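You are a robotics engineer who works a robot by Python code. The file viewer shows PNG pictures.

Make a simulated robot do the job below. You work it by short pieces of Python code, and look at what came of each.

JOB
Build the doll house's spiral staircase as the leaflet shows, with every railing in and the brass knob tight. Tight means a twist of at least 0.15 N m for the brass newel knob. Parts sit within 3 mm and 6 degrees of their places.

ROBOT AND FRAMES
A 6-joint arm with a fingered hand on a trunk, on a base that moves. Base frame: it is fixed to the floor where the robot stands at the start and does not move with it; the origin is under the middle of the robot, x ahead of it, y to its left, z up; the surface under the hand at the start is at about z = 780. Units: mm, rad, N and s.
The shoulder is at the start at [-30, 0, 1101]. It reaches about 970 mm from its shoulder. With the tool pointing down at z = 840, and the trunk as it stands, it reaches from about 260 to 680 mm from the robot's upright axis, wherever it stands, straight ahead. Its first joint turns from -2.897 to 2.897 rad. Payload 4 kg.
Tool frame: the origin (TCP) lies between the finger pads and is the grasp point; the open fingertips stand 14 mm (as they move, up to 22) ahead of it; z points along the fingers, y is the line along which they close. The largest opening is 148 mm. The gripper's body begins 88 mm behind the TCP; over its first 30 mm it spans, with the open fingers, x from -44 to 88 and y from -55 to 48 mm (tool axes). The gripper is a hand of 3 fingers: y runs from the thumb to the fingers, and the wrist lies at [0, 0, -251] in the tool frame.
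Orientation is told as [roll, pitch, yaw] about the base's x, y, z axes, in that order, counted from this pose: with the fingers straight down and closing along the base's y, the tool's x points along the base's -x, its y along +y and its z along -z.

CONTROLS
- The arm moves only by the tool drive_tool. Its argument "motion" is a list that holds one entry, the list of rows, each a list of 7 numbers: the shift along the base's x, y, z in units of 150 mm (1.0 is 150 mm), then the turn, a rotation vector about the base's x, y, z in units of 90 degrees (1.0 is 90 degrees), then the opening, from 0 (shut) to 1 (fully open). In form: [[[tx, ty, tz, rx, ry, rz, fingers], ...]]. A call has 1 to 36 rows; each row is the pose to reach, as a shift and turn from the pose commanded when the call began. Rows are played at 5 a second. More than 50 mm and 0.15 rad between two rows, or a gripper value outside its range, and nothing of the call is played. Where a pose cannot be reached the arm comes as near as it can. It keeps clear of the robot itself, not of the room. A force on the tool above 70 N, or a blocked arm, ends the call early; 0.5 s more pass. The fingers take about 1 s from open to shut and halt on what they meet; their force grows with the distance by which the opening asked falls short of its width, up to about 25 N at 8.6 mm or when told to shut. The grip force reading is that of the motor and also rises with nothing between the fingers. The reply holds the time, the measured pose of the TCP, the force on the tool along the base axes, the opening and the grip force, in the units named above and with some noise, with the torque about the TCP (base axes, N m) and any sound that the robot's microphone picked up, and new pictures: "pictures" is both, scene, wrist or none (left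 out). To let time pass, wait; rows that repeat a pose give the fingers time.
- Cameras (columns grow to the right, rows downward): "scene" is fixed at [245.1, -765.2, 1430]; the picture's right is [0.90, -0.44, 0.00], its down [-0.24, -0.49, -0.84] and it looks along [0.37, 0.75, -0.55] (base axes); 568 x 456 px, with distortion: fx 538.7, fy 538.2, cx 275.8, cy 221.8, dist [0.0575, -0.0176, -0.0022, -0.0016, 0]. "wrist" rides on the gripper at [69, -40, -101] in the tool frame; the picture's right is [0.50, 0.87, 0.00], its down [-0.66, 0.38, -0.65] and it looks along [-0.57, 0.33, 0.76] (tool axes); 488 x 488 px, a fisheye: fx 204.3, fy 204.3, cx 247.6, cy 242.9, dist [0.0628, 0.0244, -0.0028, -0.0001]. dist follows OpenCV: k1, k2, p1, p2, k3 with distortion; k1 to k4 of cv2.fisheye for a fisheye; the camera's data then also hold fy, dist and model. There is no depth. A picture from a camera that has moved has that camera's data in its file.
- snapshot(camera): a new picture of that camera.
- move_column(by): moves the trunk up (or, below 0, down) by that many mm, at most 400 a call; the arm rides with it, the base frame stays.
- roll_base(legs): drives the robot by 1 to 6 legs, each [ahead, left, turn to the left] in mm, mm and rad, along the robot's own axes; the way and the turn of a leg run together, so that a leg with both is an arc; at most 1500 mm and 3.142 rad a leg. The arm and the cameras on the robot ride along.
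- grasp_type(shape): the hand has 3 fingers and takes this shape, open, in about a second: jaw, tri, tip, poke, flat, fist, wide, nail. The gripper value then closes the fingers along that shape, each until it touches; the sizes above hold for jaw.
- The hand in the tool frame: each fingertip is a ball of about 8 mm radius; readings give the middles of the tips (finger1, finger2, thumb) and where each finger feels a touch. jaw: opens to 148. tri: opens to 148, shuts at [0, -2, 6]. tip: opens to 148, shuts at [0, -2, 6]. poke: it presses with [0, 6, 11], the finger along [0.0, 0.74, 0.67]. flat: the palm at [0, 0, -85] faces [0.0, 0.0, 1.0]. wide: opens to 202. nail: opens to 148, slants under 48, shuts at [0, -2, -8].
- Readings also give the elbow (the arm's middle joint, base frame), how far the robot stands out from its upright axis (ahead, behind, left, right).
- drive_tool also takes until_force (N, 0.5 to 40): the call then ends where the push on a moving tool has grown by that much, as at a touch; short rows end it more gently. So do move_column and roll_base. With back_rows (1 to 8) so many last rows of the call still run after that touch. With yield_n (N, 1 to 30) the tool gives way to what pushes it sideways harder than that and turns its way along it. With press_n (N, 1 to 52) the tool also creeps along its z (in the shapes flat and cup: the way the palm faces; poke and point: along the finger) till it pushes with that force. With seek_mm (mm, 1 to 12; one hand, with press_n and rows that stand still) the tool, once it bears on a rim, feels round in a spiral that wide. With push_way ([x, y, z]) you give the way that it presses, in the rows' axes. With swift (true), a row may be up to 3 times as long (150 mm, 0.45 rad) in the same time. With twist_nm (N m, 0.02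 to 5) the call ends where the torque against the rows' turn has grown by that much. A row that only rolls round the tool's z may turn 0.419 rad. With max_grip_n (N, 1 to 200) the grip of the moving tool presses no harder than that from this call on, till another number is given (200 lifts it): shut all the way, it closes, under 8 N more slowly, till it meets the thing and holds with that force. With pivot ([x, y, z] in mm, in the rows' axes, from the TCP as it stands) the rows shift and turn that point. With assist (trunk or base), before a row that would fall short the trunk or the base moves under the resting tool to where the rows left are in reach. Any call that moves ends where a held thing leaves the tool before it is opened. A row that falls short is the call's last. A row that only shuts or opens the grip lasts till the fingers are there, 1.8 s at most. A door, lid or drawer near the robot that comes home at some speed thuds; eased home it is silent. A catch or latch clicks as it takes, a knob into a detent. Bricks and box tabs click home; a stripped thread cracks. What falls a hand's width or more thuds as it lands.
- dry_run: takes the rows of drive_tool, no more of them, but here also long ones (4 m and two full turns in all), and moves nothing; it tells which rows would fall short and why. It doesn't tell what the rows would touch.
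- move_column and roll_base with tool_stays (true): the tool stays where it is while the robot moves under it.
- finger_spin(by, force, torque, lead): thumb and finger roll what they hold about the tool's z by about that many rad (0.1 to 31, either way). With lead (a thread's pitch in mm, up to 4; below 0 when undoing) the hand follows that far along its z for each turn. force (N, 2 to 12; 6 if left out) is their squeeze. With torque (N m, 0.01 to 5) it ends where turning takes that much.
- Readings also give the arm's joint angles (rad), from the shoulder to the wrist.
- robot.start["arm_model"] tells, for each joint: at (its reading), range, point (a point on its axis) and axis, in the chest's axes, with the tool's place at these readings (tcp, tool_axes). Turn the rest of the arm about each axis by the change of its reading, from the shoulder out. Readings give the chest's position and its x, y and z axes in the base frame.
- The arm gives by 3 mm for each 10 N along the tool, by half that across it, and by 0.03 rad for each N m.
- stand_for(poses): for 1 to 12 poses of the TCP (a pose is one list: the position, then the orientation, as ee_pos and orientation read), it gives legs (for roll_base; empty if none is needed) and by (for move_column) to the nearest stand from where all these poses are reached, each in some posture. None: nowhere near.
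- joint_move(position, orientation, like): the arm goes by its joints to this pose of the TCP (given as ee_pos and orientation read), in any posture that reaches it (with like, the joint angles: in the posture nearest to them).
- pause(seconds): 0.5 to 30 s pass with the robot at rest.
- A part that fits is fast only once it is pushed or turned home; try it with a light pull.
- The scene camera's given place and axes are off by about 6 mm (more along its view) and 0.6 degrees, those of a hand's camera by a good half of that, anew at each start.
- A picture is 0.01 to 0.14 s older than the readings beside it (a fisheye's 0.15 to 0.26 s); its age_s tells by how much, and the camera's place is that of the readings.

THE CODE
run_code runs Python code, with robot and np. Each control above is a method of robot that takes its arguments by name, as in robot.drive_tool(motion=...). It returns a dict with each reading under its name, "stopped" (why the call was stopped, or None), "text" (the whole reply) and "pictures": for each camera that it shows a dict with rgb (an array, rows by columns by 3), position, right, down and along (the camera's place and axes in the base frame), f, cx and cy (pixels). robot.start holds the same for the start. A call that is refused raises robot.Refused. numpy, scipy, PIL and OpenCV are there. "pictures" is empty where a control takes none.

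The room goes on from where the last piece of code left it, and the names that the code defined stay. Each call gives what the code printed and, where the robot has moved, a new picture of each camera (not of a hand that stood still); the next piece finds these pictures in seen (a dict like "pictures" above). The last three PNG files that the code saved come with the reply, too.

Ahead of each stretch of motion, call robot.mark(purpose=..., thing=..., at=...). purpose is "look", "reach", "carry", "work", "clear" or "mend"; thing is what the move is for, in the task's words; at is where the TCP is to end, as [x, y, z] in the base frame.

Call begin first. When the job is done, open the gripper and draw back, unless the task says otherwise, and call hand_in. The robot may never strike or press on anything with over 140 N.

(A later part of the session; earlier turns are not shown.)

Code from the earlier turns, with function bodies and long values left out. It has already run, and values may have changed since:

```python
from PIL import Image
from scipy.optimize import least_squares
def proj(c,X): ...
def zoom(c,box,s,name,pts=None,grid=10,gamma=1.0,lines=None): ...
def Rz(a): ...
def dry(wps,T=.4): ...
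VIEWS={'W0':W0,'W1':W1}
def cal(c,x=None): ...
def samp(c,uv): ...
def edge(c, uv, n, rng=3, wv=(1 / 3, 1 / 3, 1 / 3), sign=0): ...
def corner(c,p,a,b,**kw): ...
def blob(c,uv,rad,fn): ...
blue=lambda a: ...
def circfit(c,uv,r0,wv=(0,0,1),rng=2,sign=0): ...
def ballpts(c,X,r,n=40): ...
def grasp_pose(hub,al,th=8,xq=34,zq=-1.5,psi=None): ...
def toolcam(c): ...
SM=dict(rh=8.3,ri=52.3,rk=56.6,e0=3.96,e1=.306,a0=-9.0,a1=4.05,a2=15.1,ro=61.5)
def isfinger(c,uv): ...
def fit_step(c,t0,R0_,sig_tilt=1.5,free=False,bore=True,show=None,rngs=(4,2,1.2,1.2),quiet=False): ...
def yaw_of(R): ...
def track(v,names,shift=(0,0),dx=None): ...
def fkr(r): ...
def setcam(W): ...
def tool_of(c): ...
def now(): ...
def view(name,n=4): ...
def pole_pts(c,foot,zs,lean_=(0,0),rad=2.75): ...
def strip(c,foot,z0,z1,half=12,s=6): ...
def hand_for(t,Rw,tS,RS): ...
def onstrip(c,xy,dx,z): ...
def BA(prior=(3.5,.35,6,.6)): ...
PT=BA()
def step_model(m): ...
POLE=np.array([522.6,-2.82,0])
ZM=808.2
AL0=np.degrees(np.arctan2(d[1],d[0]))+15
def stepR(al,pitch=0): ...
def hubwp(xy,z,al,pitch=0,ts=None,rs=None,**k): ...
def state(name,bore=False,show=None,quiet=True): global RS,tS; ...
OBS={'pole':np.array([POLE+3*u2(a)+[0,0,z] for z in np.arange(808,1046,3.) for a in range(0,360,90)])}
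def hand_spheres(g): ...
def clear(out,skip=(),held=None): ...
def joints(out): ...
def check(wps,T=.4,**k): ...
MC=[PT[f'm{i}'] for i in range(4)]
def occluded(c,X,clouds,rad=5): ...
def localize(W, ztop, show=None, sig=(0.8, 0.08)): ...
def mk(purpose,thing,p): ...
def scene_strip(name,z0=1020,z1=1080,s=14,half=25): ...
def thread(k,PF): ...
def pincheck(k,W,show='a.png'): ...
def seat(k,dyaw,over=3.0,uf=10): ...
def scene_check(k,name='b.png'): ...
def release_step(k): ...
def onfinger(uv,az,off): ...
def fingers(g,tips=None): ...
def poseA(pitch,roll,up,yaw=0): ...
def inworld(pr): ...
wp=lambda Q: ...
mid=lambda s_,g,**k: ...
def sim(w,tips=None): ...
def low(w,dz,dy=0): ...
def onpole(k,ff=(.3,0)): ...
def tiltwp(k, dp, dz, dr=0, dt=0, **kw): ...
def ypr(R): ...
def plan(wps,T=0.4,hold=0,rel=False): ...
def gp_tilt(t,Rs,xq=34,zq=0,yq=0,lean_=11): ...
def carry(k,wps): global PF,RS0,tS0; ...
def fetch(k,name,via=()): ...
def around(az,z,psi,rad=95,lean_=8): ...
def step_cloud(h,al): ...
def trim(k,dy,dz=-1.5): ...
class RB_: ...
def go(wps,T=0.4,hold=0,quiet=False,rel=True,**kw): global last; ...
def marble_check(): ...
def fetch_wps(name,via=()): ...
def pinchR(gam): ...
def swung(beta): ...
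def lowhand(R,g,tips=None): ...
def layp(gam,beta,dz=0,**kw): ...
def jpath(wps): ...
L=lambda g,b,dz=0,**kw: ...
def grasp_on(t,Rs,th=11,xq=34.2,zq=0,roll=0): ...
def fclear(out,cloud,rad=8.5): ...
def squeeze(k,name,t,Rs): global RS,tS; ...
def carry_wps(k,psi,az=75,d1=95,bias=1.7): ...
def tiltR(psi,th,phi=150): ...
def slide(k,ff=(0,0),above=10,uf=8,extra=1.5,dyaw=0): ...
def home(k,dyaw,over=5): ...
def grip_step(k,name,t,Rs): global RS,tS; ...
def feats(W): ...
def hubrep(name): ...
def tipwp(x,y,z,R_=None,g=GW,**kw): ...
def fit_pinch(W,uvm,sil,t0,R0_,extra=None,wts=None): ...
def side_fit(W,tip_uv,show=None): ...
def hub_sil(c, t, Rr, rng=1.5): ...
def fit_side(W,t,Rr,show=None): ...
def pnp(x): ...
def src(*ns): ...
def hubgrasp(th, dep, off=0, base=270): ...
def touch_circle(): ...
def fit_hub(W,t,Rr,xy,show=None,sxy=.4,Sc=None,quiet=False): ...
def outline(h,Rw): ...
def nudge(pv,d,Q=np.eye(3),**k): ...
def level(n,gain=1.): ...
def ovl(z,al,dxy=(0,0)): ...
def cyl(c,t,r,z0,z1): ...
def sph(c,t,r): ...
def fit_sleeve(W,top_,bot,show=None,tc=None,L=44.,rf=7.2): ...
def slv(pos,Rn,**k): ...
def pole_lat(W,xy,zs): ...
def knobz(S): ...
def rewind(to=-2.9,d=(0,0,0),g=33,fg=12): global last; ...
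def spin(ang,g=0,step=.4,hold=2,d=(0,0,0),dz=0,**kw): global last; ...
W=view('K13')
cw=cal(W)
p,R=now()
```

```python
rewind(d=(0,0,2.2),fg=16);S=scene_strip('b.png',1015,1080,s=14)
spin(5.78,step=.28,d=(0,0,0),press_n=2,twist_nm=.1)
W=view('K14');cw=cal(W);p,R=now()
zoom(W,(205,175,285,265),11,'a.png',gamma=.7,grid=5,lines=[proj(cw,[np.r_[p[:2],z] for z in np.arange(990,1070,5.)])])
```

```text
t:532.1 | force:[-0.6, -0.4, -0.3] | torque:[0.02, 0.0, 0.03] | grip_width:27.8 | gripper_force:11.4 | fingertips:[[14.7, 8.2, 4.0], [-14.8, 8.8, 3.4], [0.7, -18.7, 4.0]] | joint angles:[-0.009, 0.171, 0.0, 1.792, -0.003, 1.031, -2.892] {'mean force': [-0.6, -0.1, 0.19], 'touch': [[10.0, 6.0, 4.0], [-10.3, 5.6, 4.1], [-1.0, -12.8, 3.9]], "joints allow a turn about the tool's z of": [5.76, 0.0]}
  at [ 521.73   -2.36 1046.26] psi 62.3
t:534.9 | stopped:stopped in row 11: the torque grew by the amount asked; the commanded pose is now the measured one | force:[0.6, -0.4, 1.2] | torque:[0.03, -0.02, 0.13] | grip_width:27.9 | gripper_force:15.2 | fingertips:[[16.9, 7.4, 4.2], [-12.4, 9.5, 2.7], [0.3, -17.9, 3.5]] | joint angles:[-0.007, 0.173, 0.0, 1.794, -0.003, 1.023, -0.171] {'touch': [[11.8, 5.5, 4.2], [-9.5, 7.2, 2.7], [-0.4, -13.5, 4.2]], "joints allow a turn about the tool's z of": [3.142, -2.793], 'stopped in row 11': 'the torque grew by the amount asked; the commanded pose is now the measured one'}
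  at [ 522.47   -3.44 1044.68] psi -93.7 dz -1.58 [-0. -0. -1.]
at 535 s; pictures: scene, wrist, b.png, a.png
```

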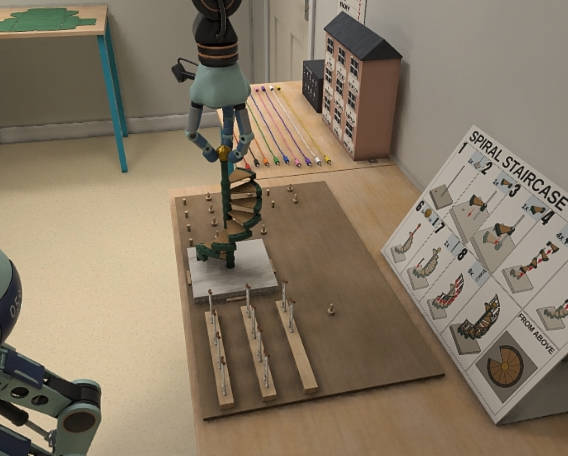

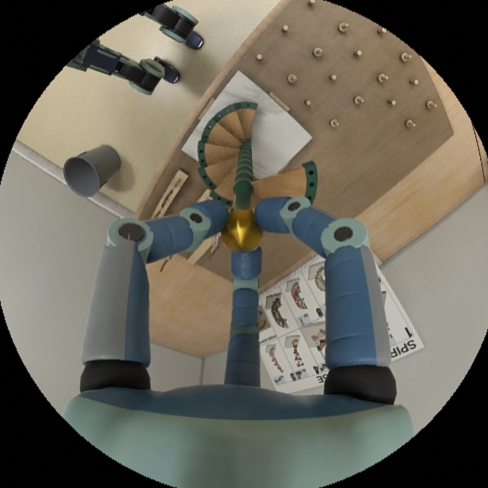

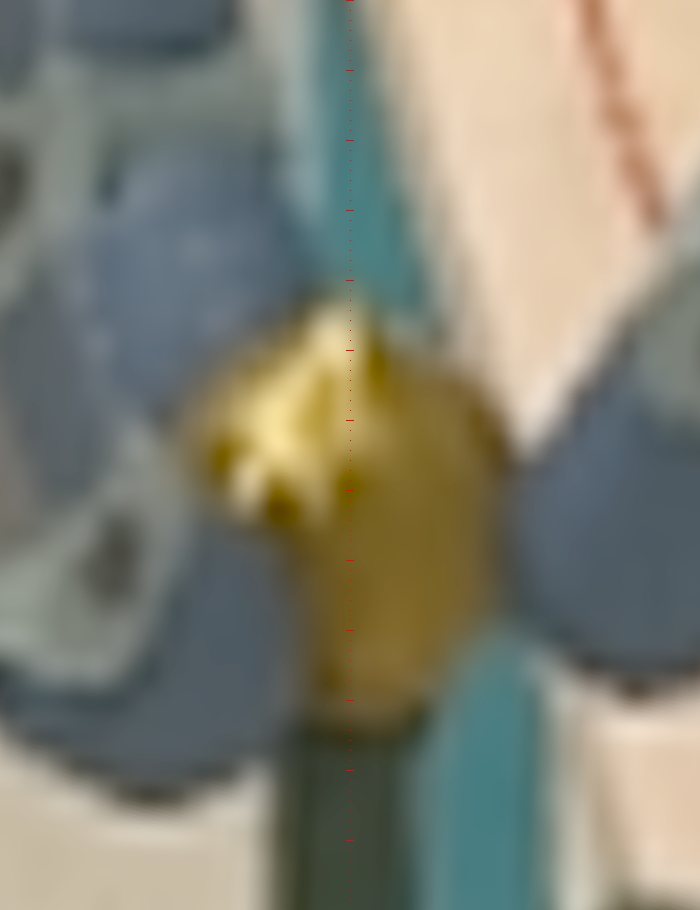

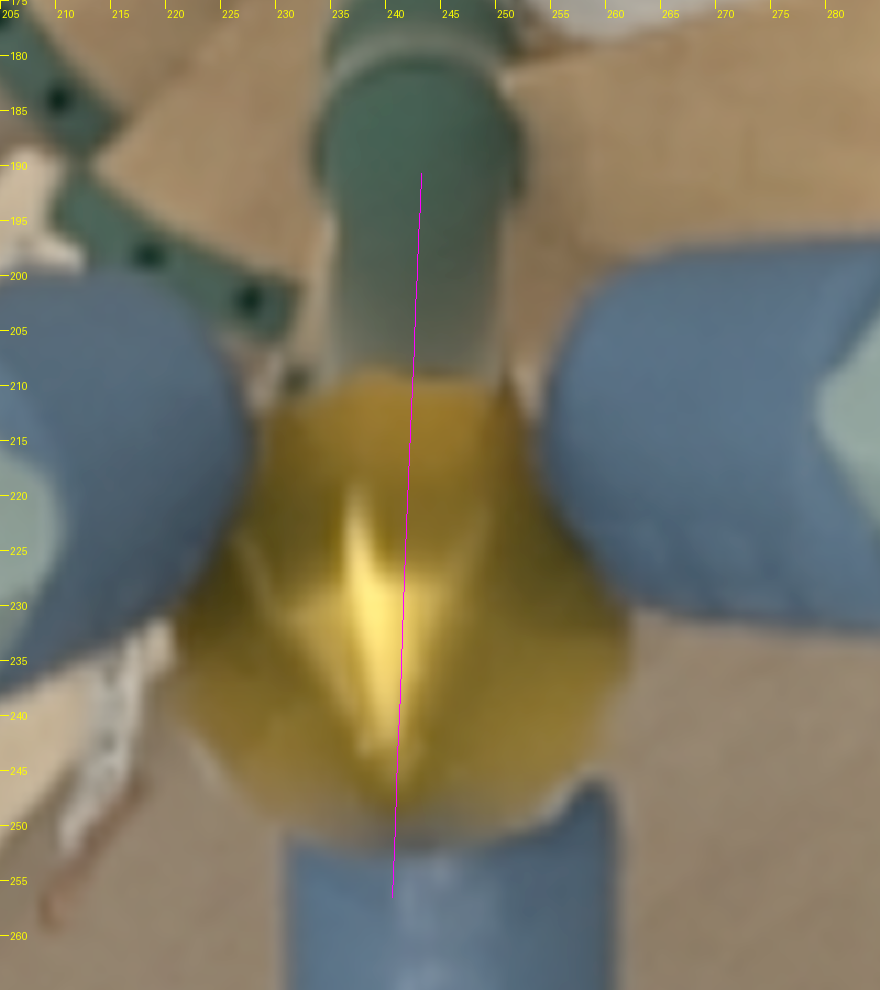

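```python
W0_=W;r=spin(1.0,step=.05,hold=0,twist_nm=.1,max_grip_n=24)
r2=robot.snapshot(camera='scene');print([k for k in r2.keys()])
W=view('K15');cw=cal(W);p,R=now()
zoom(W,(205,175,285,265),11,'a.png',gamma=.7,grid=5,lines=[proj(cw,[np.r_[p[:2],z] for z in np.arange(990,1070,5.)])])
```

```text
t:537.6 | stopped:stopped in row 7: the torque grew by the amount asked; the commanded pose is now the measured one | force:[-0.1, 0.5, 0.4] | torque:[0.03, 0.04, 0.18] | grip_width:28.4 | gripper_force:24.2 | fingertips:[[15.5, 7.6, 3.8], [-12.6, 9.4, 4.0], [0.3, -17.9, 3.5]] | joint angles:[-0.005, 0.176, 0.0, 1.791, 0.0, 1.03, 0.122] {'touch': [[10.5, 5.6, 3.6], [-9.0, 6.9, 3.5], [0.0, -13.5, 3.3]], "joints allow a turn about the tool's z of": [2.793, -3.142], 'stopped in row 7': 'the torque grew by the amount asked; the commanded pose is now the measured one'}
  at [ 521.7    -3.56 1044.25] psi -110.7 dz -0.44 [-0.01  0.   -1.  ]
['stopped', 'text', 'taken', 'pictures']
at 538 s; pictures: scene, wrist, a.png
```

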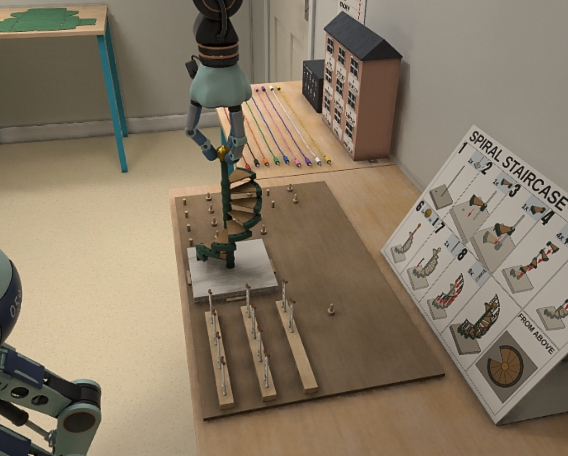

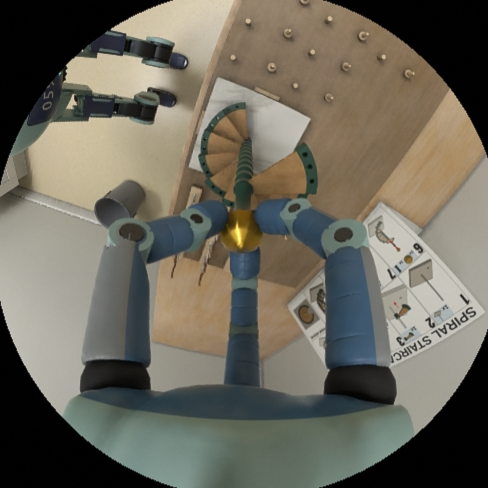

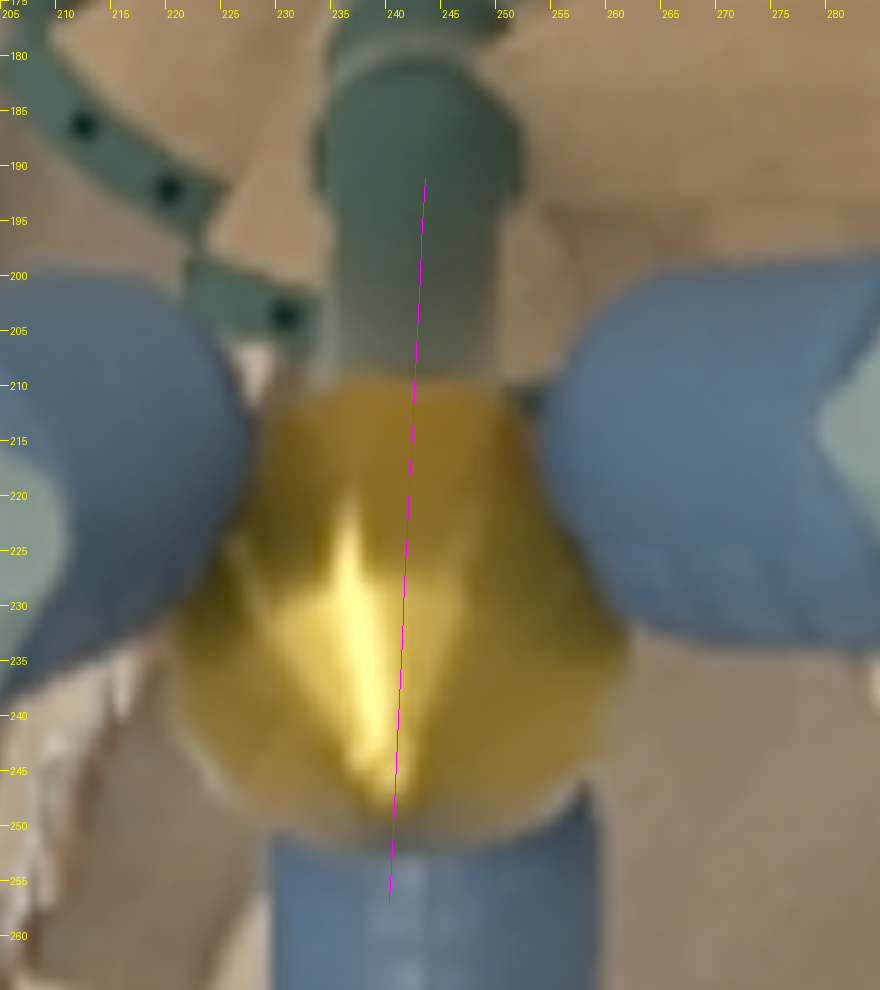

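```python
r=spin(.18,step=.045,hold=2,twist_nm=.09)
W=view('K16');cw=cal(W);p,R=now();print(r['text'])
zoom(W,(205,175,285,265),11,'a.png',gamma=.7,grid=5);S=scene_strip('b.png',975,1080,s=9)
```

```text
t:539.7 | force:[0.6, -0.7, -0.7] | torque:[-0.02, 0.01, 0.19] | grip_width:28.5 | gripper_force:23.6 | fingertips:[[15.0, 9.6, 3.4], [-12.6, 9.4, 4.0], [0.3, -17.9, 3.5]] | joint angles:[-0.003, 0.178, 0.0, 1.789, 0.002, 1.031, 0.302] {'mean force': [-0.09, -0.32, 0.38], 'touch': [[11.0, 5.4, 3.0], [-8.4, 7.3, 2.7], [0.6, -12.9, 3.6]], "joints allow a turn about the tool's z of": [2.618, -3.316]}
  at [ 521.99   -4.18 1043.93] psi -121.2 dz -0.31 [-0.01  0.   -1.  ]
t: 539.7
ee_pos: [522.4, -4.5, 1043.5]
orientation: [-0.01, 0.0, -2.116]
force: [0.6, -0.7, -0.7]
mean force: [-0.09, -0.32, 0.38]
torque: [-0.02, 0.01, 0.19]
grip_width: 28.5
gripper_force: 23.6
shape: jaw
fingertips: [[15.0, 9.6, 3.4], [-12.6, 9.4, 4.0], [0.3, -17.9, 3.5]]
touch: [[11.0, 5.4, 3.0], [-8.4, 7.3, 2.7], [0.6, -12.9, 3.6]]
joint angles: [-0.003, 0.178, 0.0, 1.789, 0.002, 1.031, 0.302]
elbow: [219.2, 69.6, 1441.9]
joints allow a turn about the tool's z of: [2.618, -3.316]
trunk travel left (down, up): [-253.0, 64.0]
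robot x, y, heading: [93.9, 100.4, -0.245]
stands out: [492.0, 291.0, 355.0, 260.0]
chest position: [36.9, 115.0, 1105.4]
chest axes: [[0.9589, -0.2394, -0.1522], [0.2423, 0.9702, 0.0], [0.1477, -0.0369, 0.9883]]
at 540 s; pictures: scene, wrist, a.png, b.png
```

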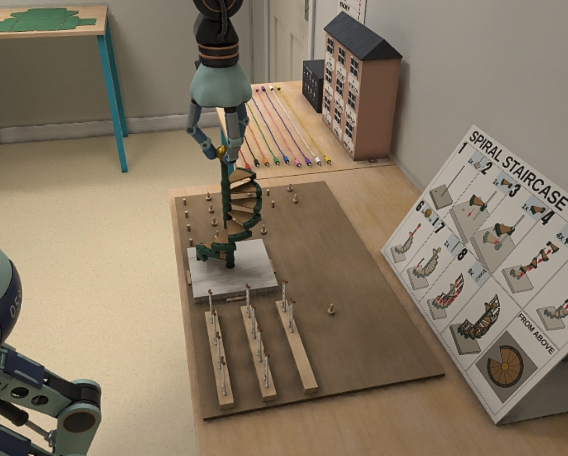

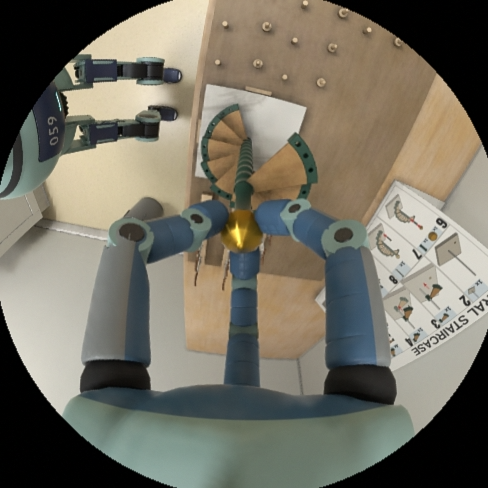

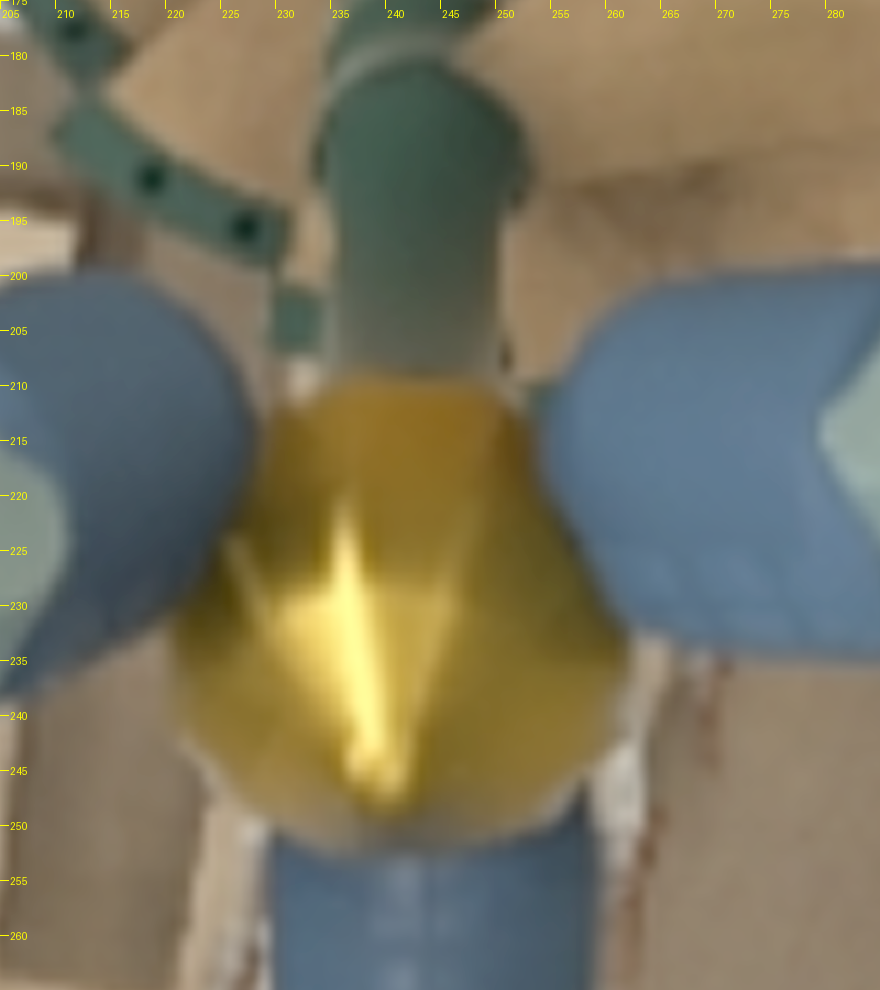

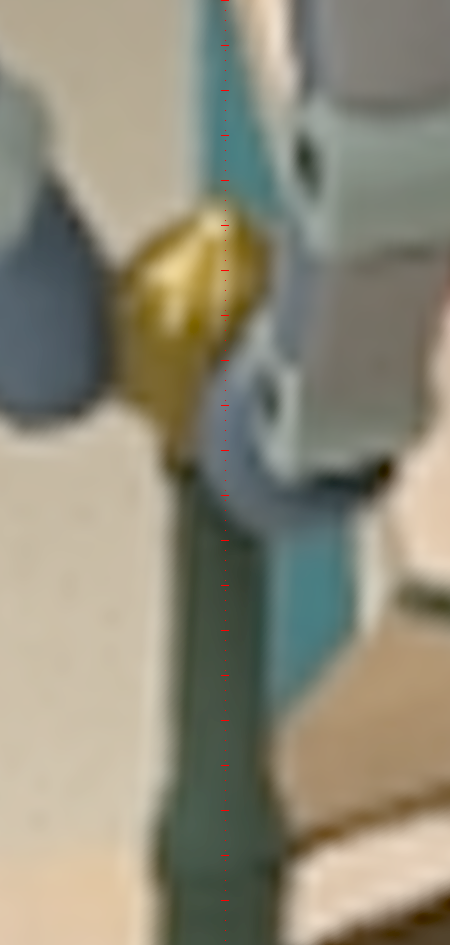

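```python
cs=cal(S);zoom(S,(180,160,290,310),7,'a.png',gamma=.8,lines=[proj(cs,np.r_[MC,MC[:1]])],pts=np.concatenate([proj(cs,POLE+[0,0,ZM+18*(j+1)]+step_model(SM)[3][:3]@Rz(AL0+30*j).T) for j in range(10)]))
def marble(W):
    c=cal(W);E=[];Tn=[]
    for i in range(4):
        a,b=MC[i],MC[(i+1)%4]
        for t in np.linspace(.04,.96,30): E.append(a+(b-a)*t);Tn.append((b-a)/np.linalg.norm(b-a))
    E=np.array(E);Tn=np.array(Tn);x=np.zeros(3);P0=POLE+[0,0,ZM];X=lambda x,E=E:P0+(E-P0)@Rz(x[2]).T+[x[0],x[1],0]
    ok0=~occluded(c,E,[v for k,v in OBS.items() if k[0]=='s' or k[0]=='R'],7)
    for rng in(3,1.5):
        uv=proj(c,X(x));tv=proj(c,X(x,E+.2*Tn))-uv;n=np.stack([-tv[:,1],tv[:,0]],1);n/=np.linalg.norm(n,axis=1)[:,None];n*=np.sign(((uv-proj(c,X(x,E+.01*(P0-E))))*n).sum(1))[:,None]
        o,s_=edge(W,uv,n,rng,(0,0,1),-1);q=uv+o[:,None]*n;ok=ok0&(s_>15)&~isfinger(W,q)
        x=least_squares(lambda x:((proj(c,X(x))-q)*n).sum(1)*ok,x,loss='soft_l1',f_scale=.4).x
    return x,ok.sum()
for k in('T9h','K5','K13','K14','K15','K16'): print(k,marble(VIEWS[k]))
print('scene',marble(S))
```

```text
T9h (array([ 1.37, -0.59,  0.15]), np.int64(79))
K5 (array([ 1.32, -1.93,  0.  ]), np.int64(81))
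K13 (array([-1.53,  2.44,  0.07]), np.int64(52))
K14 (array([ 0.03, -1.79,  0.17]), np.int64(78))
K15 (array([-1.55, -1.93,  0.06]), np.int64(68))
K16 (array([-1.2 , -2.76, -0.15]), np.int64(61))
scene (array([-0.52, -0.36, -0.06]), np.int64(94))
at 540 s; pictures: a.png
```

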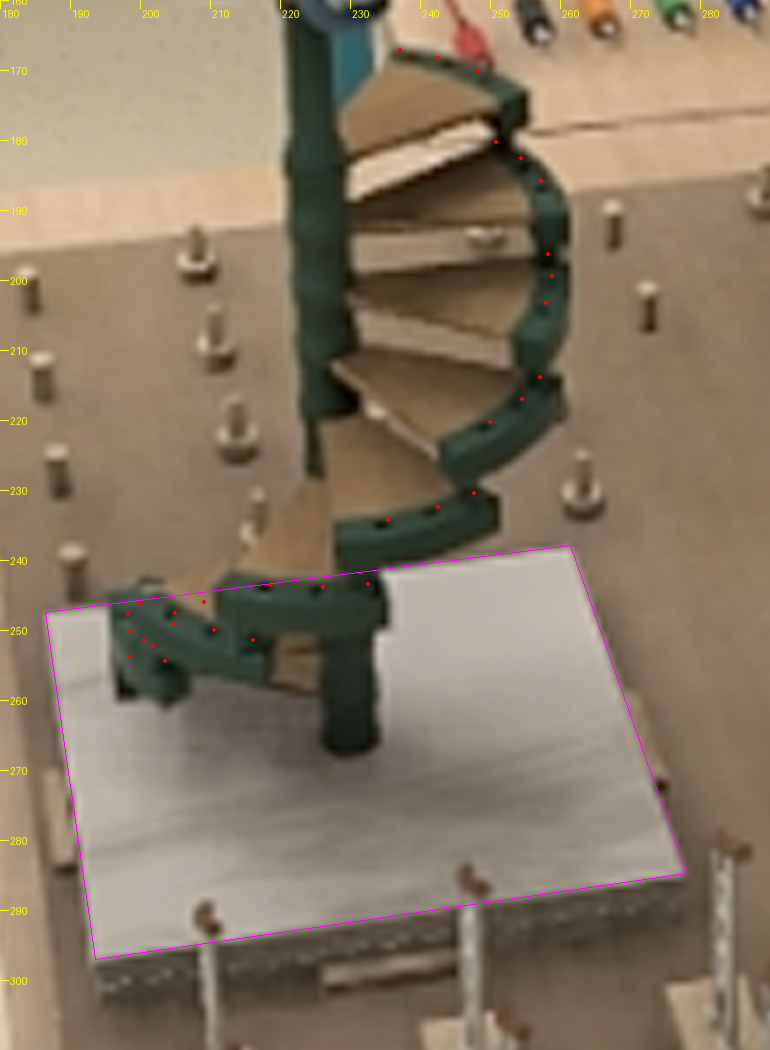

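```python
r=spin(.3,step=.05,hold=2,twist_nm=.1)
W=view('K17');print(marble(W),r.get('sound'))
zoom(W,(205,175,285,265),11,'a.png',gamma=.7,grid=5)
```

```text
t:541.8 | stopped:stopped in row 5: the torque grew by the amount asked; the commanded pose is now the measured one | force:[0.8, 0.2, -0.2] | torque:[0.04, 0.02, 0.28] | grip_width:28.5 | gripper_force:23.6 | fingertips:[[14.1, 9.4, 3.4], [-12.6, 9.4, 4.0], [0.3, -17.9, 3.5]] | joint angles:[-0.005, 0.175, 0.0, 1.794, -0.002, 1.025, 0.513] {'touch': [[11.4, 6.0, 2.8], [-9.0, 7.0, 2.1], [0.9, -13.0, 4.0]], "joints allow a turn about the tool's z of": [2.443, -3.491], 'stopped in row 5': 'the torque grew by the amount asked; the commanded pose is now the measured one'}
  at [ 521.71   -4.02 1043.77] psi -133.1 dz -0.16 [-0.01  0.   -1.  ]
(array([-1.79, -2.22, -0.1 ]), np.int64(55)) None
at 542 s; pictures: scene, wrist, a.png
```

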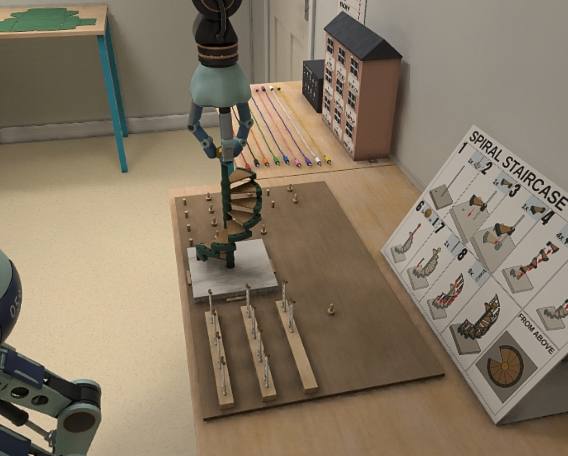

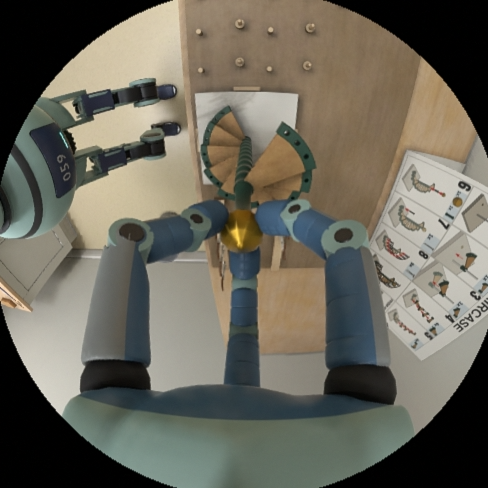

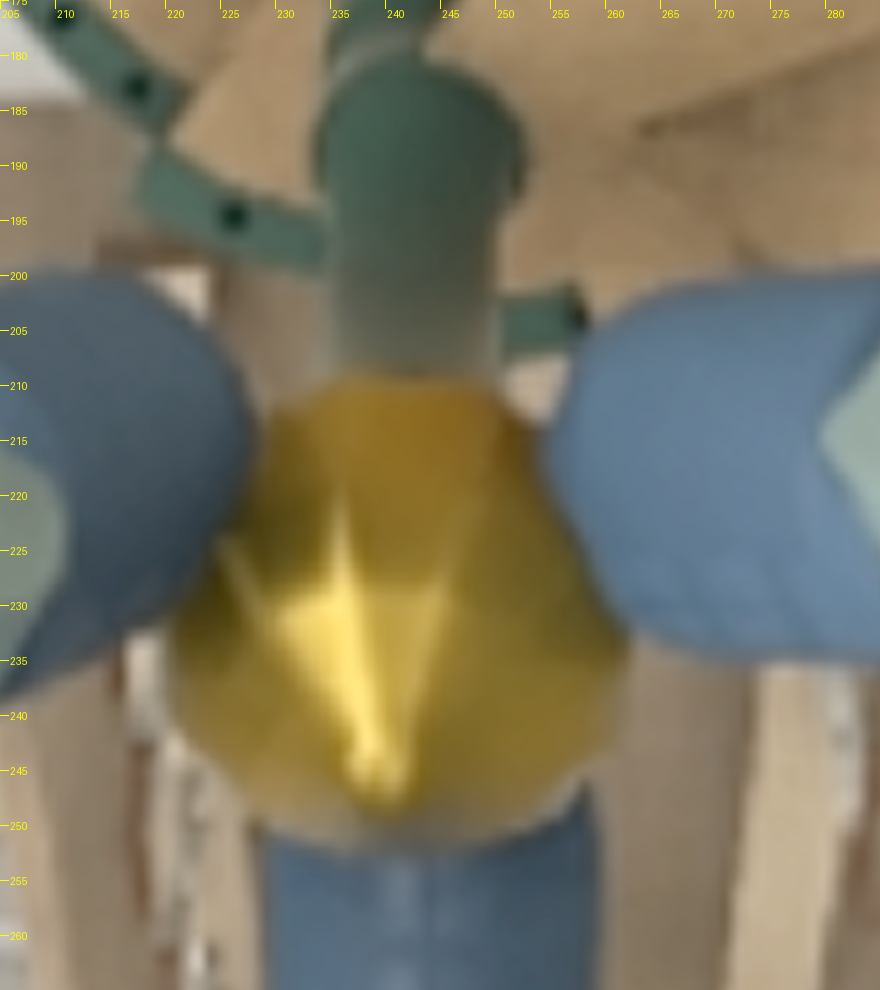

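```python
print({k:np.round(v,1).tolist() for k,v in PT.items() if k[0]=='k'})
racks=[(np.array(PT[f'k{i}0']),np.array(PT[f'k{i}3'])) for i in range(3)]
ctrs=[np.array([x,y,830.]) for x,y in((425,-150),(415,-250),(490,-150),(470,-260),(552,-145),(541,-195))]
for X in ctrs:
    o=[]
    for k,v in VIEWS.items():
        try:
            c=cal(v);d=X-c['position'];u=proj(c,X)
            if np.hypot(*(u-244))<235 and not isfinger(v,u[None])[0] and not(u[1]>385): o.append((round(np.linalg.norm(d)),k,round(np.degrees(np.arctan2(-d[1],-d[0]))),round(np.degrees(np.arcsin(-d[2]/np.linalg.norm(d))))))
        except Exception as e_: pass
    print(X,sorted(o)[:12])
V=VIEWS['X5'];Image.fromarray(V['rgb']).resize((1220,1220),Image.BICUBIC).save('a.png')
V=VIEWS['X4'];Image.fromarray(V['rgb']).resize((1220,1220),Image.BICUBIC).save('b.png')
V=VIEWS['X6'];Image.fromarray(V['rgb']).resize((1220,1220),Image.BICUBIC).save('c.png')
```

```text
{'k00': [392.7, -285.7, 803.1], 'k01': [411.8, -290.8, 803.1], 'k03': [437.4, -97.1, 803.1], 'k10': [453.0, -299.8, 803.1], 'k11': [472.2, -304.8, 803.0], 'k13': [497.6, -111.3, 803.1], 'k20': [512.7, -313.8, 803.1], 'k21': [532.1, -318.6, 803.0], 'k23': [557.3, -125.3, 803.1], 'k22': [576.0, -129.5, 803.1], 'kknob': [620.3, -254.9, 799.1]}
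[ 425. -150.  830.] [(189, 'X4', 92, 58), (189, 'Y4', 94, 57), (201, 'V4', 94, 59), (211, 'X3', 95, 42), (221, 'V3', 95, 44), (261, 'Y7', 18, 55), (263, 'X7', 18, 55), (272, 'V7', 19, 56), (276, 'X1', 79, 22), (281, 'V1', 79, 25), (285, 'Z7', 17, 57), (291, 'W14', 66, 18)]
[ 415. -250.  830.] [(292, 'X3', 91, 29), (300, 'V3', 91, 31), (314, 'W1', 171, 66), (320, 'W0', -172, 63), (338, 'X2', 86, 22), (362, 'U4', 89, 57), (370, 'X1', 81, 16), (374, 'V1', 81, 18), (385, 'W14', 71, 14), (386, 'W13', 71, 14), (389, 'T4', 89, 59), (389, 'W12', 71, 16)]
[ 490. -150.  830.] [(186, 'X5', 120, 69), (201, 'V5', 120, 71), (201, 'X4', 125, 53), (201, 'X6', 56, 78), (202, 'Y4', 125, 52), (210, 'Z5', 123, 73), (213, 'V4', 125, 54), (215, 'V6', 57, 79), (224, 'Z6', 49, 80), (225, 'X3', 117, 39), (232, 'Y7', 31, 67), (234, 'V3', 117, 41)]
[ 470. -260.  830.] [(269, 'X4', 103, 37), (271, 'Y4', 104, 36), (279, 'V4', 104, 38), (307, 'X3', 103, 27), (314, 'V3', 103, 29), (340, 'W1', 171, 58), (344, 'W2', 117, 38), (348, 'W0', -177, 55), (349, 'X2', 96, 21), (354, 'V2', 96, 23), (372, 'U4', 104, 54), (381, 'W14', 80, 14)]
[ 552. -145.  830.] [(95, 'S1', 16, 72), (133, 'S0', 19, 77), (203, 'X6', 142, 76), (205, 'X5', 151, 58), (217, 'V6', 143, 77), (217, 'Y7', 69, 78), (219, 'V5', 151, 61), (220, 'X7', 69, 78), (225, 'Z6', 145, 79), (227, 'Z5', 154, 62), (229, 'Y4', 144, 44), (230, 'V7', 68, 78)]
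[ 541. -195.  830.] [(75, 'K2', -64, 68), (104, 'K0', -60, 74), (114, 'S1', 56, 52), (148, 'S0', 57, 61), (219, 'X5', 130, 53), (231, 'V5', 129, 55), (235, 'Z6', 109, 70), (238, 'Z5', 131, 57), (247, 'X4', 130, 40), (249, 'Y4', 130, 40), (258, 'V4', 130, 42), (278, 'X3', 123, 30)]
at 542 s; pictures: a.png, b.png, c.png
```

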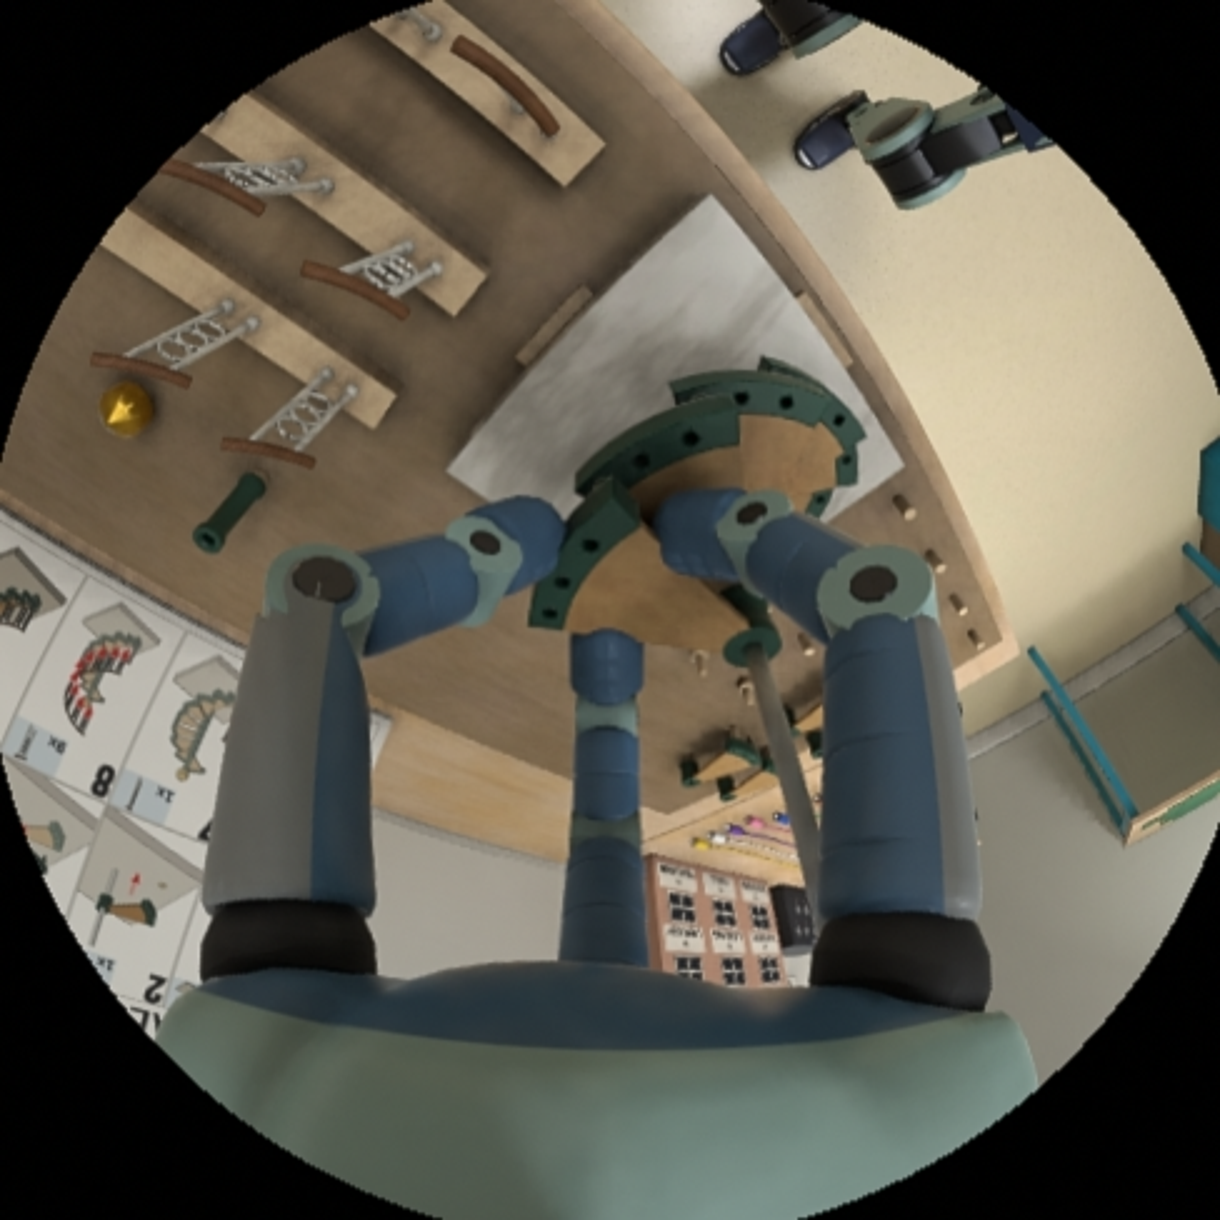

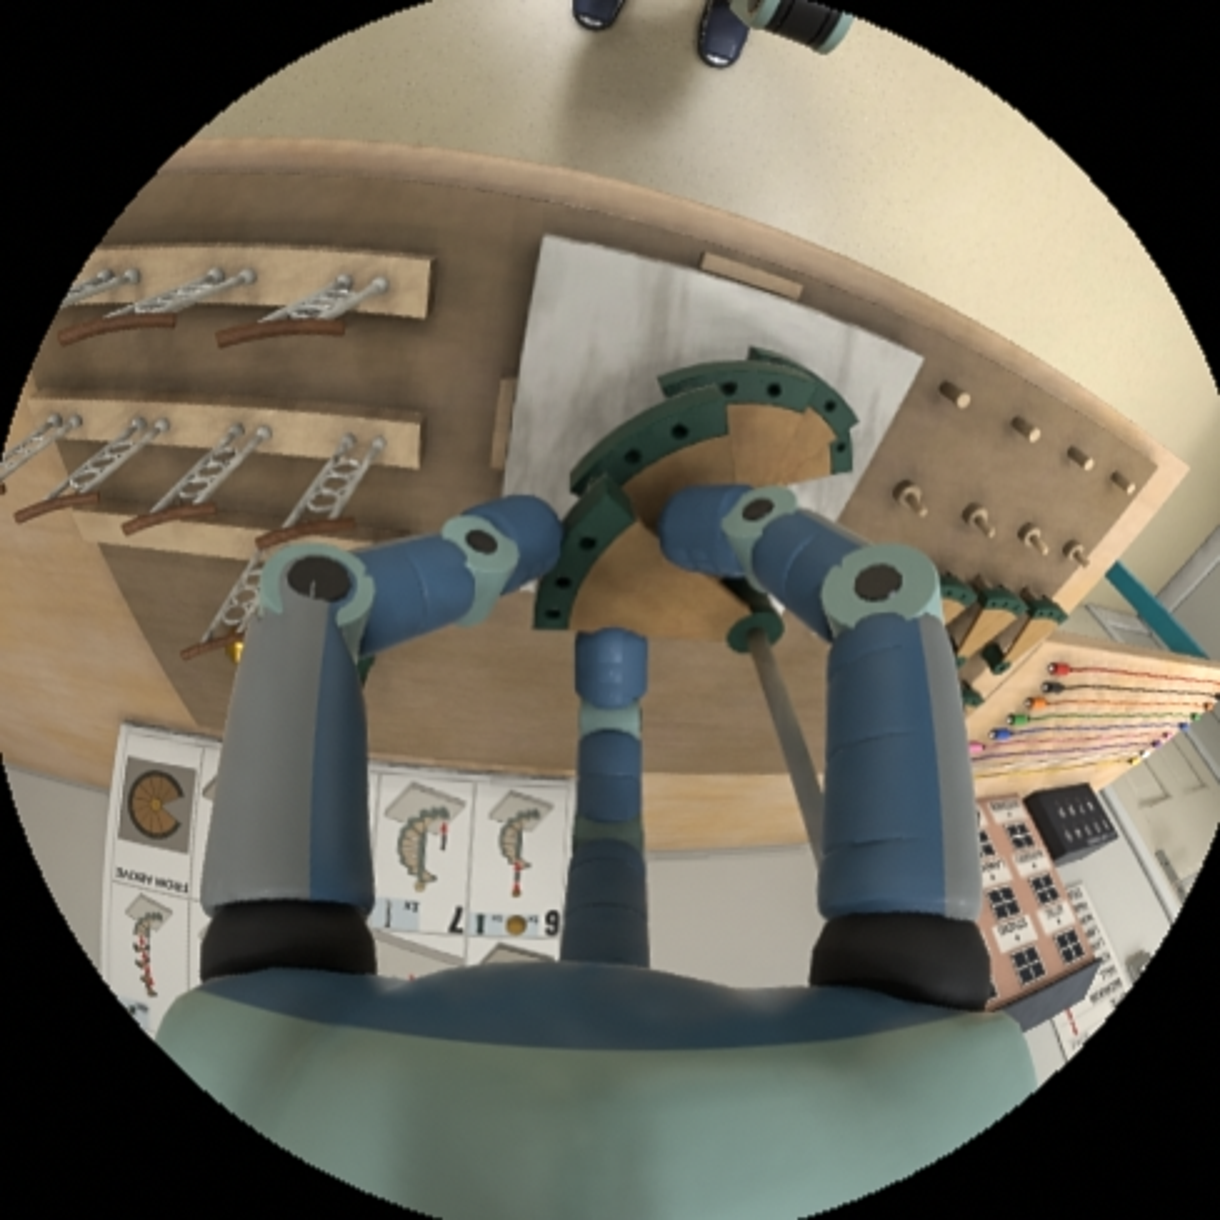

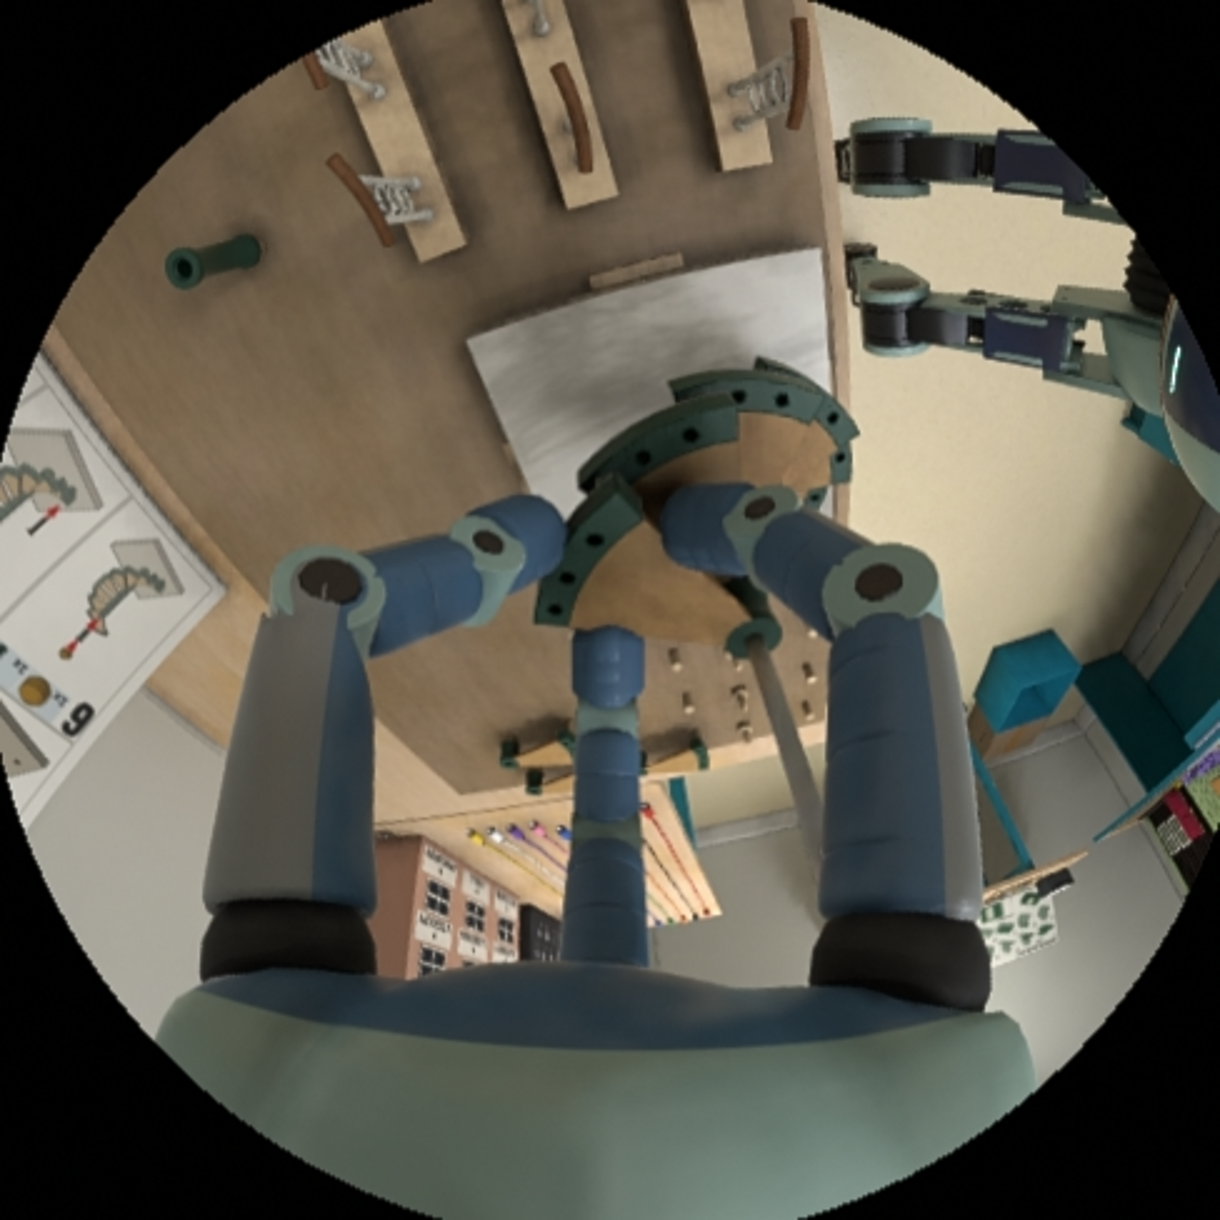

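```python
zoom(VIEWS['X5'],(30,110,160,200),8.5,'a.png',gamma=.8)
zoom(VIEWS['S1'],(20,45,230,215),5.4,'b.png',gamma=.8)
zoom(VIEWS['K1'],(255,5,435,85),6.4,'c.png',gamma=.8)
```

```text
at 542 s; pictures: a.png, b.png, c.png
```

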